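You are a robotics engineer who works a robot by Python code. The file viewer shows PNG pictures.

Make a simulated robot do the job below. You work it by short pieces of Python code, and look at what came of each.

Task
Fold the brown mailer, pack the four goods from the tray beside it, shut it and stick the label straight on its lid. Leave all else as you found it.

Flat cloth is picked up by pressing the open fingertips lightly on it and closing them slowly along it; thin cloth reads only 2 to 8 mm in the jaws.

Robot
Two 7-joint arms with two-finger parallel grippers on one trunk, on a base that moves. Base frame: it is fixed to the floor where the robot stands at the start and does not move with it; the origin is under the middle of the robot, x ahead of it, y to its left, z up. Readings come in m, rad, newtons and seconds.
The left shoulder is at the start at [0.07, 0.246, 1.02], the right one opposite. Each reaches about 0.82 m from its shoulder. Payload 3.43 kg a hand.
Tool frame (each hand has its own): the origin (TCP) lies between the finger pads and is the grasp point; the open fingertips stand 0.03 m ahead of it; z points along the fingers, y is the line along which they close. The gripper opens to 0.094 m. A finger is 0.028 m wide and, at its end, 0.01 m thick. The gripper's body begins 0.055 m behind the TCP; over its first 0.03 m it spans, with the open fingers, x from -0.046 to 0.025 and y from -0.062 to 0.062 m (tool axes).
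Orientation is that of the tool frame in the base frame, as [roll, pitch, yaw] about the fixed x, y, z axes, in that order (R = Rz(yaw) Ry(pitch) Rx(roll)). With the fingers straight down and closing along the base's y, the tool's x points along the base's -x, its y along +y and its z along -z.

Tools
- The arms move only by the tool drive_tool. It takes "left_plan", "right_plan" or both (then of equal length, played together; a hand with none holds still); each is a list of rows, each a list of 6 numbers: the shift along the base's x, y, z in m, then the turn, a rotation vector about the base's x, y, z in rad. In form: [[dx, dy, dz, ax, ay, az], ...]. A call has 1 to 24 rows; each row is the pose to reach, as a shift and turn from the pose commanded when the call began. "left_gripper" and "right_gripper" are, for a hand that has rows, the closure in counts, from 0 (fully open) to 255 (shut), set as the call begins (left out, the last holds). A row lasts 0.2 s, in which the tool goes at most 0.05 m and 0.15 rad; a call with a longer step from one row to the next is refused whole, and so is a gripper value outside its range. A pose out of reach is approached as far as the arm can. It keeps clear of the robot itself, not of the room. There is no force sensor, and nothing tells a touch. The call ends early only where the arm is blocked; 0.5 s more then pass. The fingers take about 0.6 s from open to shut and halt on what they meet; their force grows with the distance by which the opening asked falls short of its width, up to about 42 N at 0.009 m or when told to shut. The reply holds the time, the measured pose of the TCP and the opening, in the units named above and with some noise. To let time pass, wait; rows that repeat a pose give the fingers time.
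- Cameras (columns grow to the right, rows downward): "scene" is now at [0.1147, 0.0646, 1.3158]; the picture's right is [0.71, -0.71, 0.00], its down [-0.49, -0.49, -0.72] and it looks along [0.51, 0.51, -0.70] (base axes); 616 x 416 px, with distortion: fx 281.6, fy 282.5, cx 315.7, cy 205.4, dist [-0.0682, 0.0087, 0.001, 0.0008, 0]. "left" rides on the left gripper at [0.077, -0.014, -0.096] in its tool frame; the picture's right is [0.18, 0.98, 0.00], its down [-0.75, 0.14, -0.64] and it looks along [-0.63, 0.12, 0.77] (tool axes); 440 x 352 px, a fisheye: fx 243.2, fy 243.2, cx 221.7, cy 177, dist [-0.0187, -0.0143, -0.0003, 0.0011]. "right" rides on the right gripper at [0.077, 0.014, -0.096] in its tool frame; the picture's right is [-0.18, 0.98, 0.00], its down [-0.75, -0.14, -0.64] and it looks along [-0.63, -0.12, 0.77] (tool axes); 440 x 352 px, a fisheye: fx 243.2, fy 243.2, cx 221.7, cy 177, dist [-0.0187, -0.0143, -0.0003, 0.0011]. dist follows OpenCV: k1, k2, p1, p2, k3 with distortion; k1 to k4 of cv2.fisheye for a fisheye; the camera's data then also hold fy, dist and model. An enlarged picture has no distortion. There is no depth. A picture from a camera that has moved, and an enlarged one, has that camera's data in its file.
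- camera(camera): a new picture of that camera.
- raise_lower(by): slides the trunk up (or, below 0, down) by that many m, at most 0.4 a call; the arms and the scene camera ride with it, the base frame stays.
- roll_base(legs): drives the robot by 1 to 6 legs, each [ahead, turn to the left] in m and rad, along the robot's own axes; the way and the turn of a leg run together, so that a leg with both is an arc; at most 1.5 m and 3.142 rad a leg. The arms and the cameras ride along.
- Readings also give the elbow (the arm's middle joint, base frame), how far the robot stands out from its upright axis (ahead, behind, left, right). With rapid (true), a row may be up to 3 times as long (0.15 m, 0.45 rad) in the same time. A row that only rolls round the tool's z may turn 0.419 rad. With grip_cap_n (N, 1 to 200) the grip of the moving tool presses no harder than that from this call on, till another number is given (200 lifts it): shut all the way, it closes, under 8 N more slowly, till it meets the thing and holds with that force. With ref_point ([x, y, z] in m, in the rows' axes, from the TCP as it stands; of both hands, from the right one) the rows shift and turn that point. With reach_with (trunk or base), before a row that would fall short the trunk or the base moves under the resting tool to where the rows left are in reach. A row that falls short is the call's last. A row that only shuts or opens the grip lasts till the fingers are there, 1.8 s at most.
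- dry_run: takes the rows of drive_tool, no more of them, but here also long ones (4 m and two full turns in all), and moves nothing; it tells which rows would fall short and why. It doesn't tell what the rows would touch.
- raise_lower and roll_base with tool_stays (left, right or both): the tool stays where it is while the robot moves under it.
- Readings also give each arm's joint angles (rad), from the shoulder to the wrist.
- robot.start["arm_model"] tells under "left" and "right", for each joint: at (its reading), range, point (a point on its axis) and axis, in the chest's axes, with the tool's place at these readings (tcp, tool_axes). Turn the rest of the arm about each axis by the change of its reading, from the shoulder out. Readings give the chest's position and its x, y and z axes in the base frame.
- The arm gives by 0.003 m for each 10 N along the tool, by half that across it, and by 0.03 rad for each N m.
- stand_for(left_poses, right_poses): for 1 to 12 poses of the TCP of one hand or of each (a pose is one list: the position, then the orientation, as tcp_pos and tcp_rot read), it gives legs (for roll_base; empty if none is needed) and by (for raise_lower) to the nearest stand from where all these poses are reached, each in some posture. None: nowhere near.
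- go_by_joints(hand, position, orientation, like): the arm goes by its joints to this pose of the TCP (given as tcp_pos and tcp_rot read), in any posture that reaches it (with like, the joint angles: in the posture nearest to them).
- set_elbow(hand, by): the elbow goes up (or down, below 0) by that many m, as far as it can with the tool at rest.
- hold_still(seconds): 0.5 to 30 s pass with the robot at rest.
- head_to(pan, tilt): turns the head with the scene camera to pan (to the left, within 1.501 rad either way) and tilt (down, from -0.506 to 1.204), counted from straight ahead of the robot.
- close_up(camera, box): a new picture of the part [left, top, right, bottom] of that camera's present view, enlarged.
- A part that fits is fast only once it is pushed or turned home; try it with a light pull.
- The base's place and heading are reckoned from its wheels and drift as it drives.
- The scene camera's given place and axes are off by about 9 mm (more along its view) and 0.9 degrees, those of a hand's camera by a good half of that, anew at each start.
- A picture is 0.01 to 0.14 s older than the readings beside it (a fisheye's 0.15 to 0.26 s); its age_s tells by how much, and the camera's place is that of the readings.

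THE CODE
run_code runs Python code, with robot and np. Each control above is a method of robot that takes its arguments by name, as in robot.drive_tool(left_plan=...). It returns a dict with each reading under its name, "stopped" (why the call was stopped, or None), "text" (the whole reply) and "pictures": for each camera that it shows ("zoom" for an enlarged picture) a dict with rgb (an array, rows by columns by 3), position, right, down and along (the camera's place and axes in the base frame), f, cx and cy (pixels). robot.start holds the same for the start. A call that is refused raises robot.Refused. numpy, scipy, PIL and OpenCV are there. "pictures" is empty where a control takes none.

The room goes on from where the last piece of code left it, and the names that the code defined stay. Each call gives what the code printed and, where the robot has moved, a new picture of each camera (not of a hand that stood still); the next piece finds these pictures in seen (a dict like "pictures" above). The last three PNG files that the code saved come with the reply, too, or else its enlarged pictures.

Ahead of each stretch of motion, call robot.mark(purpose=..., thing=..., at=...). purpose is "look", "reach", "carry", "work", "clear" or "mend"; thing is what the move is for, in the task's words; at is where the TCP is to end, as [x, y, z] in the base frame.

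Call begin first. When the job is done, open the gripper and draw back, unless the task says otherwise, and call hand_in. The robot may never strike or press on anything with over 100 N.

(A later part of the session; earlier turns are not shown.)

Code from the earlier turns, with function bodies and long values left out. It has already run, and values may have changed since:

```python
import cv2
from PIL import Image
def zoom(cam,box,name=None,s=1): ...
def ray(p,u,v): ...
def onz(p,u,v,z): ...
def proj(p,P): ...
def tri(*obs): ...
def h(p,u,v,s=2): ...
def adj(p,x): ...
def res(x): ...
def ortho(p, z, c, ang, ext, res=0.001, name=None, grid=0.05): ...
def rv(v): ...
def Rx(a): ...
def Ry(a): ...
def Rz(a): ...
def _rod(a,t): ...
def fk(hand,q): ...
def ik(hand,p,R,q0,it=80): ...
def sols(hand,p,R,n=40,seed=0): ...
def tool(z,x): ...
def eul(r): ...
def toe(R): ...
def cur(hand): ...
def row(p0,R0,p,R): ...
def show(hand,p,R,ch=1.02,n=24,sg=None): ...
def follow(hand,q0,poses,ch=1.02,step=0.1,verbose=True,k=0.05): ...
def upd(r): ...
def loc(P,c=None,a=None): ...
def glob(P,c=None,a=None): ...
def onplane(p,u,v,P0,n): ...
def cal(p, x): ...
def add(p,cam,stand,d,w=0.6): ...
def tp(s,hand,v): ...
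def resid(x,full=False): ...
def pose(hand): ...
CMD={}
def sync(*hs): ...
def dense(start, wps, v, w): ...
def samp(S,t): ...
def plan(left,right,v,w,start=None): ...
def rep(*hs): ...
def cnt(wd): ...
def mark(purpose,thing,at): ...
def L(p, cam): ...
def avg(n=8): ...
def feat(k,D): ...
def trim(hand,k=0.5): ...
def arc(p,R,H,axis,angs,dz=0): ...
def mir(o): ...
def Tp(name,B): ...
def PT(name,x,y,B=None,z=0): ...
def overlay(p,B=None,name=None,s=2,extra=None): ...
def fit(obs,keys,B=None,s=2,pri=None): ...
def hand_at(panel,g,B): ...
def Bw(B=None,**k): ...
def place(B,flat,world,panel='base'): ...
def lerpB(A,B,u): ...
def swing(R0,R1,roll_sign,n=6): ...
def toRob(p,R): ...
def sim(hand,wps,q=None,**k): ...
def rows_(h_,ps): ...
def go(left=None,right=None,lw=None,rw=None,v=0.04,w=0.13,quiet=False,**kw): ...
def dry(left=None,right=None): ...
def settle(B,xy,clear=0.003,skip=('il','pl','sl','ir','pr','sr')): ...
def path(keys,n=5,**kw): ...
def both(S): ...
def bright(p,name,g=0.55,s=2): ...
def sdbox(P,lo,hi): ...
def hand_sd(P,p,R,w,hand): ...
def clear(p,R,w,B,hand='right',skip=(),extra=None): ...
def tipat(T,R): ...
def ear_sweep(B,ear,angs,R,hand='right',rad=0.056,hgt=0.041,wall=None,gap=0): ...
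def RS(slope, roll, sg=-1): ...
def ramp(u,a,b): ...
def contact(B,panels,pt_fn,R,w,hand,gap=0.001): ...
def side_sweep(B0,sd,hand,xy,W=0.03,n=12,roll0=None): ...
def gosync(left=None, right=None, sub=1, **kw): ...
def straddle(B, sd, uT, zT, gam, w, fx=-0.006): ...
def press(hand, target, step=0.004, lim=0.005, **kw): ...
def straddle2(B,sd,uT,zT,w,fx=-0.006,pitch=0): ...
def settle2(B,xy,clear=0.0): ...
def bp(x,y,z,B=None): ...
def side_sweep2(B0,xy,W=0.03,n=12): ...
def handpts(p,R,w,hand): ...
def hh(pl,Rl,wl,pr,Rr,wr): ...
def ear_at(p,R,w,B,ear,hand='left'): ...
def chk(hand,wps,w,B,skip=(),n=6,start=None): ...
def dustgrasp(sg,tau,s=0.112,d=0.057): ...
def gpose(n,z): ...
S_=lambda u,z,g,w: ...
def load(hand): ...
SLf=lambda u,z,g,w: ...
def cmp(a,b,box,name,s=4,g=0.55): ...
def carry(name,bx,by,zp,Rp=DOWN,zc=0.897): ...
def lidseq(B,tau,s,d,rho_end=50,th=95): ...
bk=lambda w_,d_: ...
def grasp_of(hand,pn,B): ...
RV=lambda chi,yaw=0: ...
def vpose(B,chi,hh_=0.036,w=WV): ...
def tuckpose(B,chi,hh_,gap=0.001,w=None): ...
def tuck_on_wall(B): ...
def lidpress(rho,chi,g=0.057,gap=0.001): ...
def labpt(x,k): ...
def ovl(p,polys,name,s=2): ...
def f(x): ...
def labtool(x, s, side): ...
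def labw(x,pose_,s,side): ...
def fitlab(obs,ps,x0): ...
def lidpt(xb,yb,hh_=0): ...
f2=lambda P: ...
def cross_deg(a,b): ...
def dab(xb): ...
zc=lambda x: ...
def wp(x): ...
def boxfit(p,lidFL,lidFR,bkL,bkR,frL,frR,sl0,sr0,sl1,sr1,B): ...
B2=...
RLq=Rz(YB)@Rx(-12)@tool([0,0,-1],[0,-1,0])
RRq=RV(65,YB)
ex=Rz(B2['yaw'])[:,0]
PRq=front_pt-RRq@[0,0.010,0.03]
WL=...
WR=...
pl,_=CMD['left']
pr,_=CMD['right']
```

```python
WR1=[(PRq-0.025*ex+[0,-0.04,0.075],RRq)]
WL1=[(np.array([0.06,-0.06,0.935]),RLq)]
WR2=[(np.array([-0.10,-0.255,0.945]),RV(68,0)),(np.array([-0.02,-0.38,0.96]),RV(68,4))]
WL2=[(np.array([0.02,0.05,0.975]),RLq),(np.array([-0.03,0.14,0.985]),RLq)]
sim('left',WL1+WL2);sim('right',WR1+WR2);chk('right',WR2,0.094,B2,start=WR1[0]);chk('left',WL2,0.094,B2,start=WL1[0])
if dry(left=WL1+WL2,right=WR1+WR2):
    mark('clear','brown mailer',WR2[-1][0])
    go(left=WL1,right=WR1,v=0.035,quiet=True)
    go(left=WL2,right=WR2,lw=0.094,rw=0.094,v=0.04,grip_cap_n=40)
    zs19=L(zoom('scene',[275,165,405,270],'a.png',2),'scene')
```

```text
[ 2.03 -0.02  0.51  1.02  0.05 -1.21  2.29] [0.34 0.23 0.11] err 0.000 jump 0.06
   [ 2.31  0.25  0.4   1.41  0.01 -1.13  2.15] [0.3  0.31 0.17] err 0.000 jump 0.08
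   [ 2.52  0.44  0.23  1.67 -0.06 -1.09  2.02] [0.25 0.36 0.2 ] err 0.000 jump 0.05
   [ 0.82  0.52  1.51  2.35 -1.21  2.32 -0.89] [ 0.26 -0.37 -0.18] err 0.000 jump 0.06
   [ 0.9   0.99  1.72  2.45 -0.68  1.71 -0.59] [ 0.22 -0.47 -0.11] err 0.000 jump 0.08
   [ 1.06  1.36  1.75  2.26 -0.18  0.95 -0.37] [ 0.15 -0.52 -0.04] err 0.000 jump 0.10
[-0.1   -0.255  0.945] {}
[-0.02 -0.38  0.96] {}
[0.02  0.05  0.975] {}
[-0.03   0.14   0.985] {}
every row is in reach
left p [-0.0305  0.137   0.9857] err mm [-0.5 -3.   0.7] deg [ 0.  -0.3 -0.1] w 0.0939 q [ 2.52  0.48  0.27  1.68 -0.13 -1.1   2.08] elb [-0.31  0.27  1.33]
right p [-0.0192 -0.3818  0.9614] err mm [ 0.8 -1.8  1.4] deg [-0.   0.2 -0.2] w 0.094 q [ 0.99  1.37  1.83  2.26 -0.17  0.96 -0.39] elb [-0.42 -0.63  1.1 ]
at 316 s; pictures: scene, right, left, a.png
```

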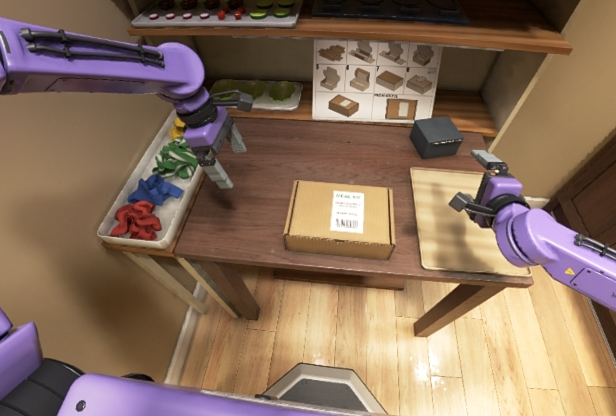

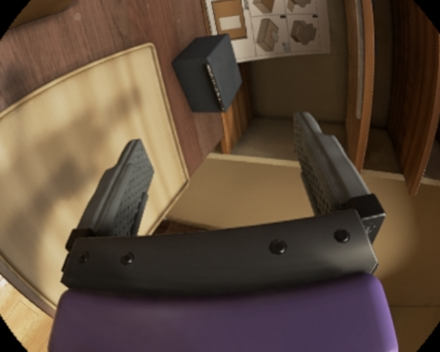

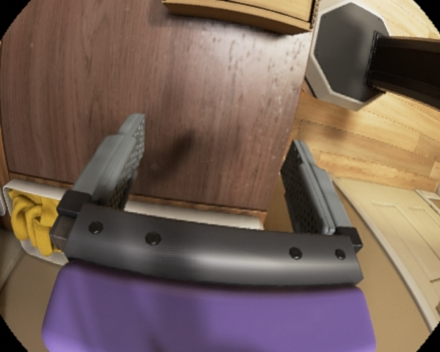

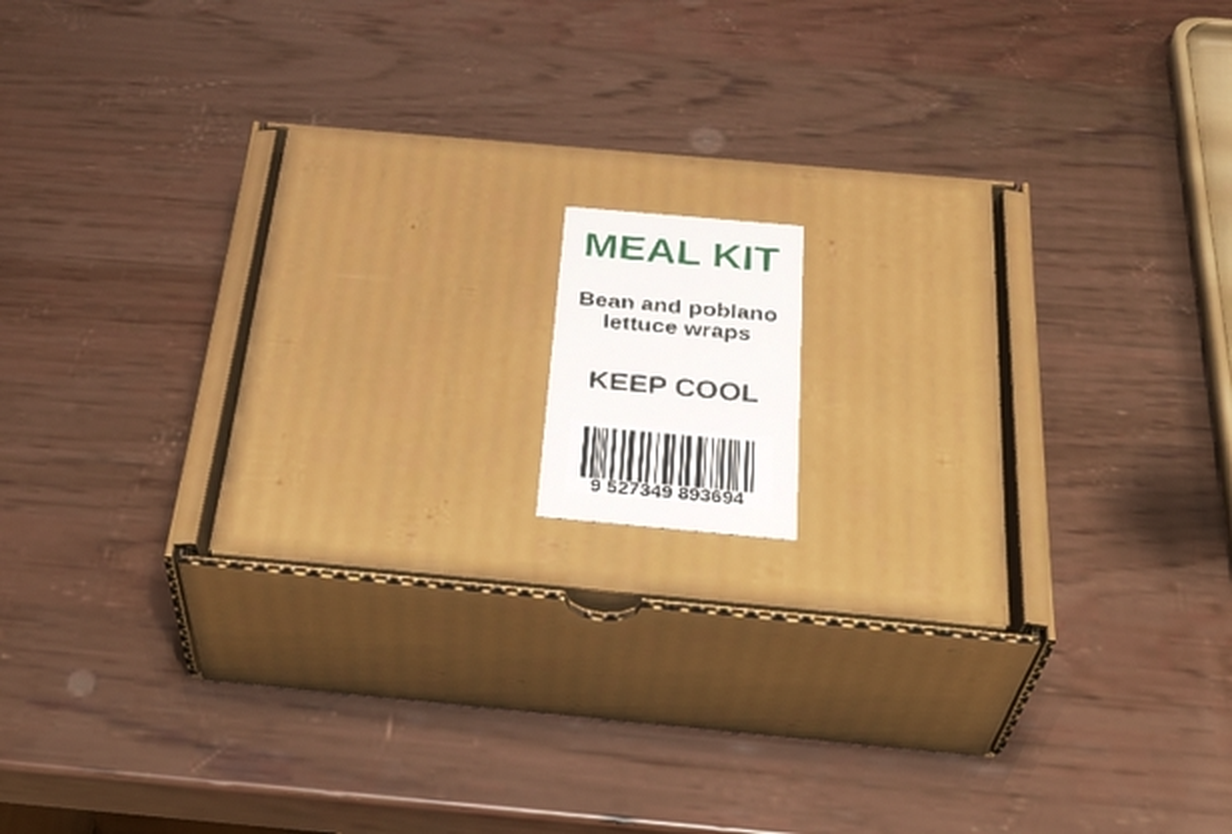

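```python
B3=boxfit(zs19,(212,554),(1008,627),(260,125),(1022,186),(179,559),(1044,638),(165,557),(1056,640),(253,122),(1029,184),B2)
A=[onz(*h(zs19,*uv),z) for uv,z in(((536,516),0.8373),((797,540),0.8373),((566,206),0.8407),((804,226),0.8407))]
Bq=[onz(*h(zs19,*uv),z) for uv,z in(((212,554),0.8365),((1008,627),0.8365),((288,128),0.841),((993,185),0.841))]
print('label',f2(A),cross_deg(A[1],A[0]),cross_deg(A[3],A[2]),'lid',f2(Bq),cross_deg(Bq[1],Bq[0]),cross_deg(Bq[3],Bq[2]))
print('centre offset',np.mean(A,0)-np.mean(Bq,0))
upd(robot.hold_still(seconds=3))
zs20=L(zoom('scene',[275,165,405,270]),'scene')
g=lambda p:cv2.GaussianBlur(cv2.cvtColor(p['rgb'],cv2.COLOR_RGB2GRAY),(0,0),1).astype(np.float32)
for nm,(r0,r1,c0_,c1) in dict(label=(100,275,260,410),frontL=(255,345,70,160),frontR=(290,385,470,540),backR=(75,130,470,530)).items():
    a_,b_=g(zs19)[r0:r1,c0_:c1],g(zs20)[r0:r1,c0_:c1];print(nm,np.round(cv2.phaseCorrelate(a_,b_,cv2.createHanningWindow(a_.shape[::-1],cv2.CV_32F))[0],2))
zoom('scene',[278,222,318,256],'b.png',1.5);zoom('scene',[365,228,405,262],'c.png',1.5)
im=Image.fromarray(robot.start['pictures']['scene']['rgb']);im.resize((1232,832),Image.LANCZOS).save('a.png')
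```

```text
{'x': -0.0381, 'y': -0.1072, 'yaw': -0.5, 'lid': 90.8, 'back': 90.3, 'front': 89.3} res [1.8 1.  3.  2.9 1.5 1.8 1.6 1.6 1.1 1.5]
label -0.6820686543806503 -0.5862046313170785 -0.7422642101940653 lid -0.5424263705577839 -0.42983112416691605 -0.64222077788123
centre offset [-0.0007 -0.0165  0.0002]
label [0.02 0.02]
frontL [0.09 0.06]
frontR [-0.06  0.06]
backR [-0.03  0.02]
at 319 s; pictures: scene, b.png, c.png, a.png
```

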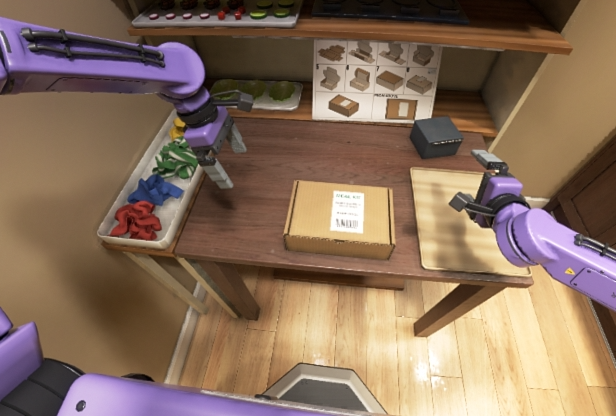

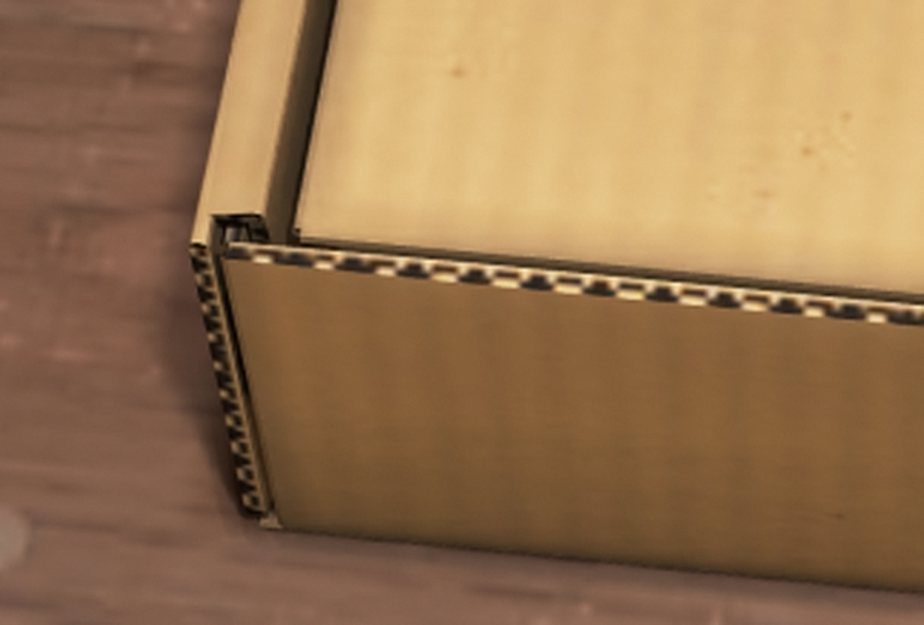

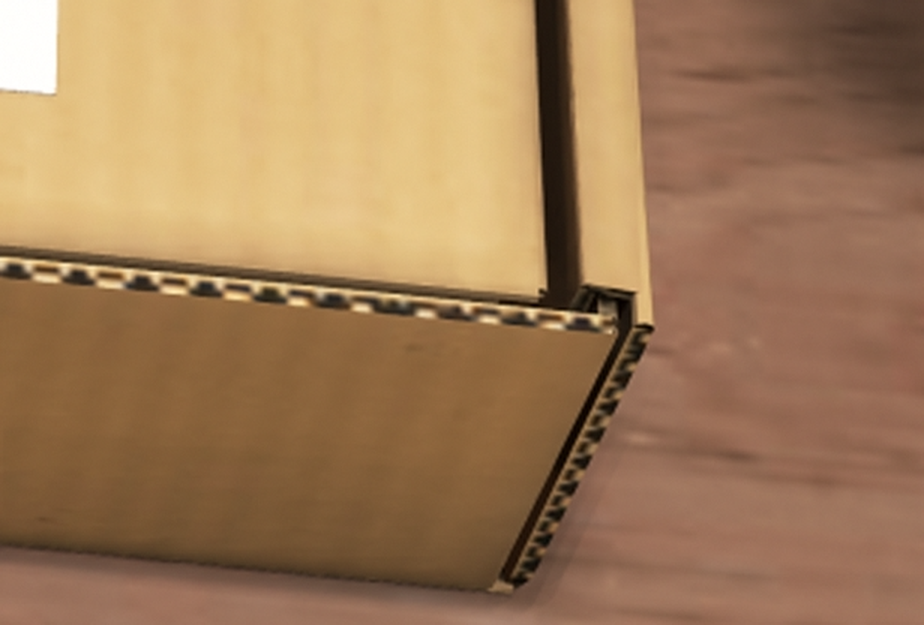

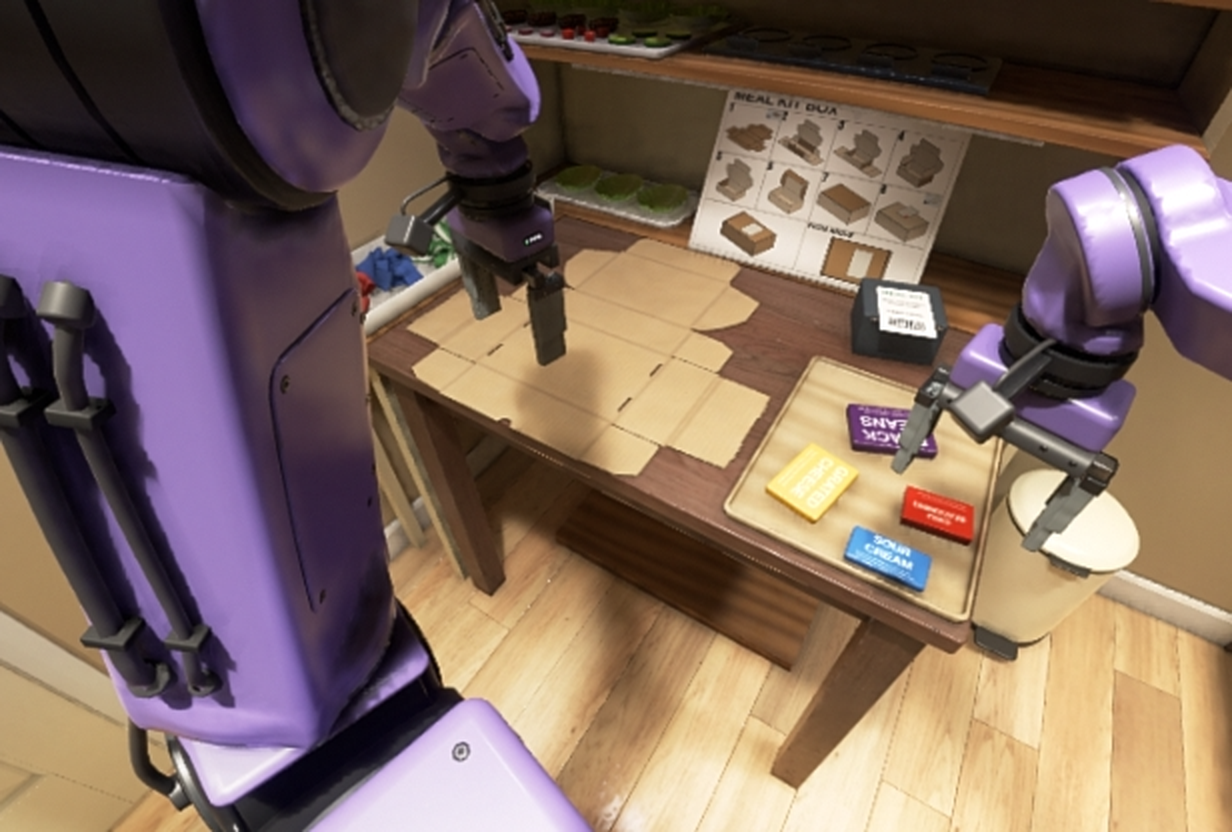

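Request:
hand_in()

```text
Handed in.
```

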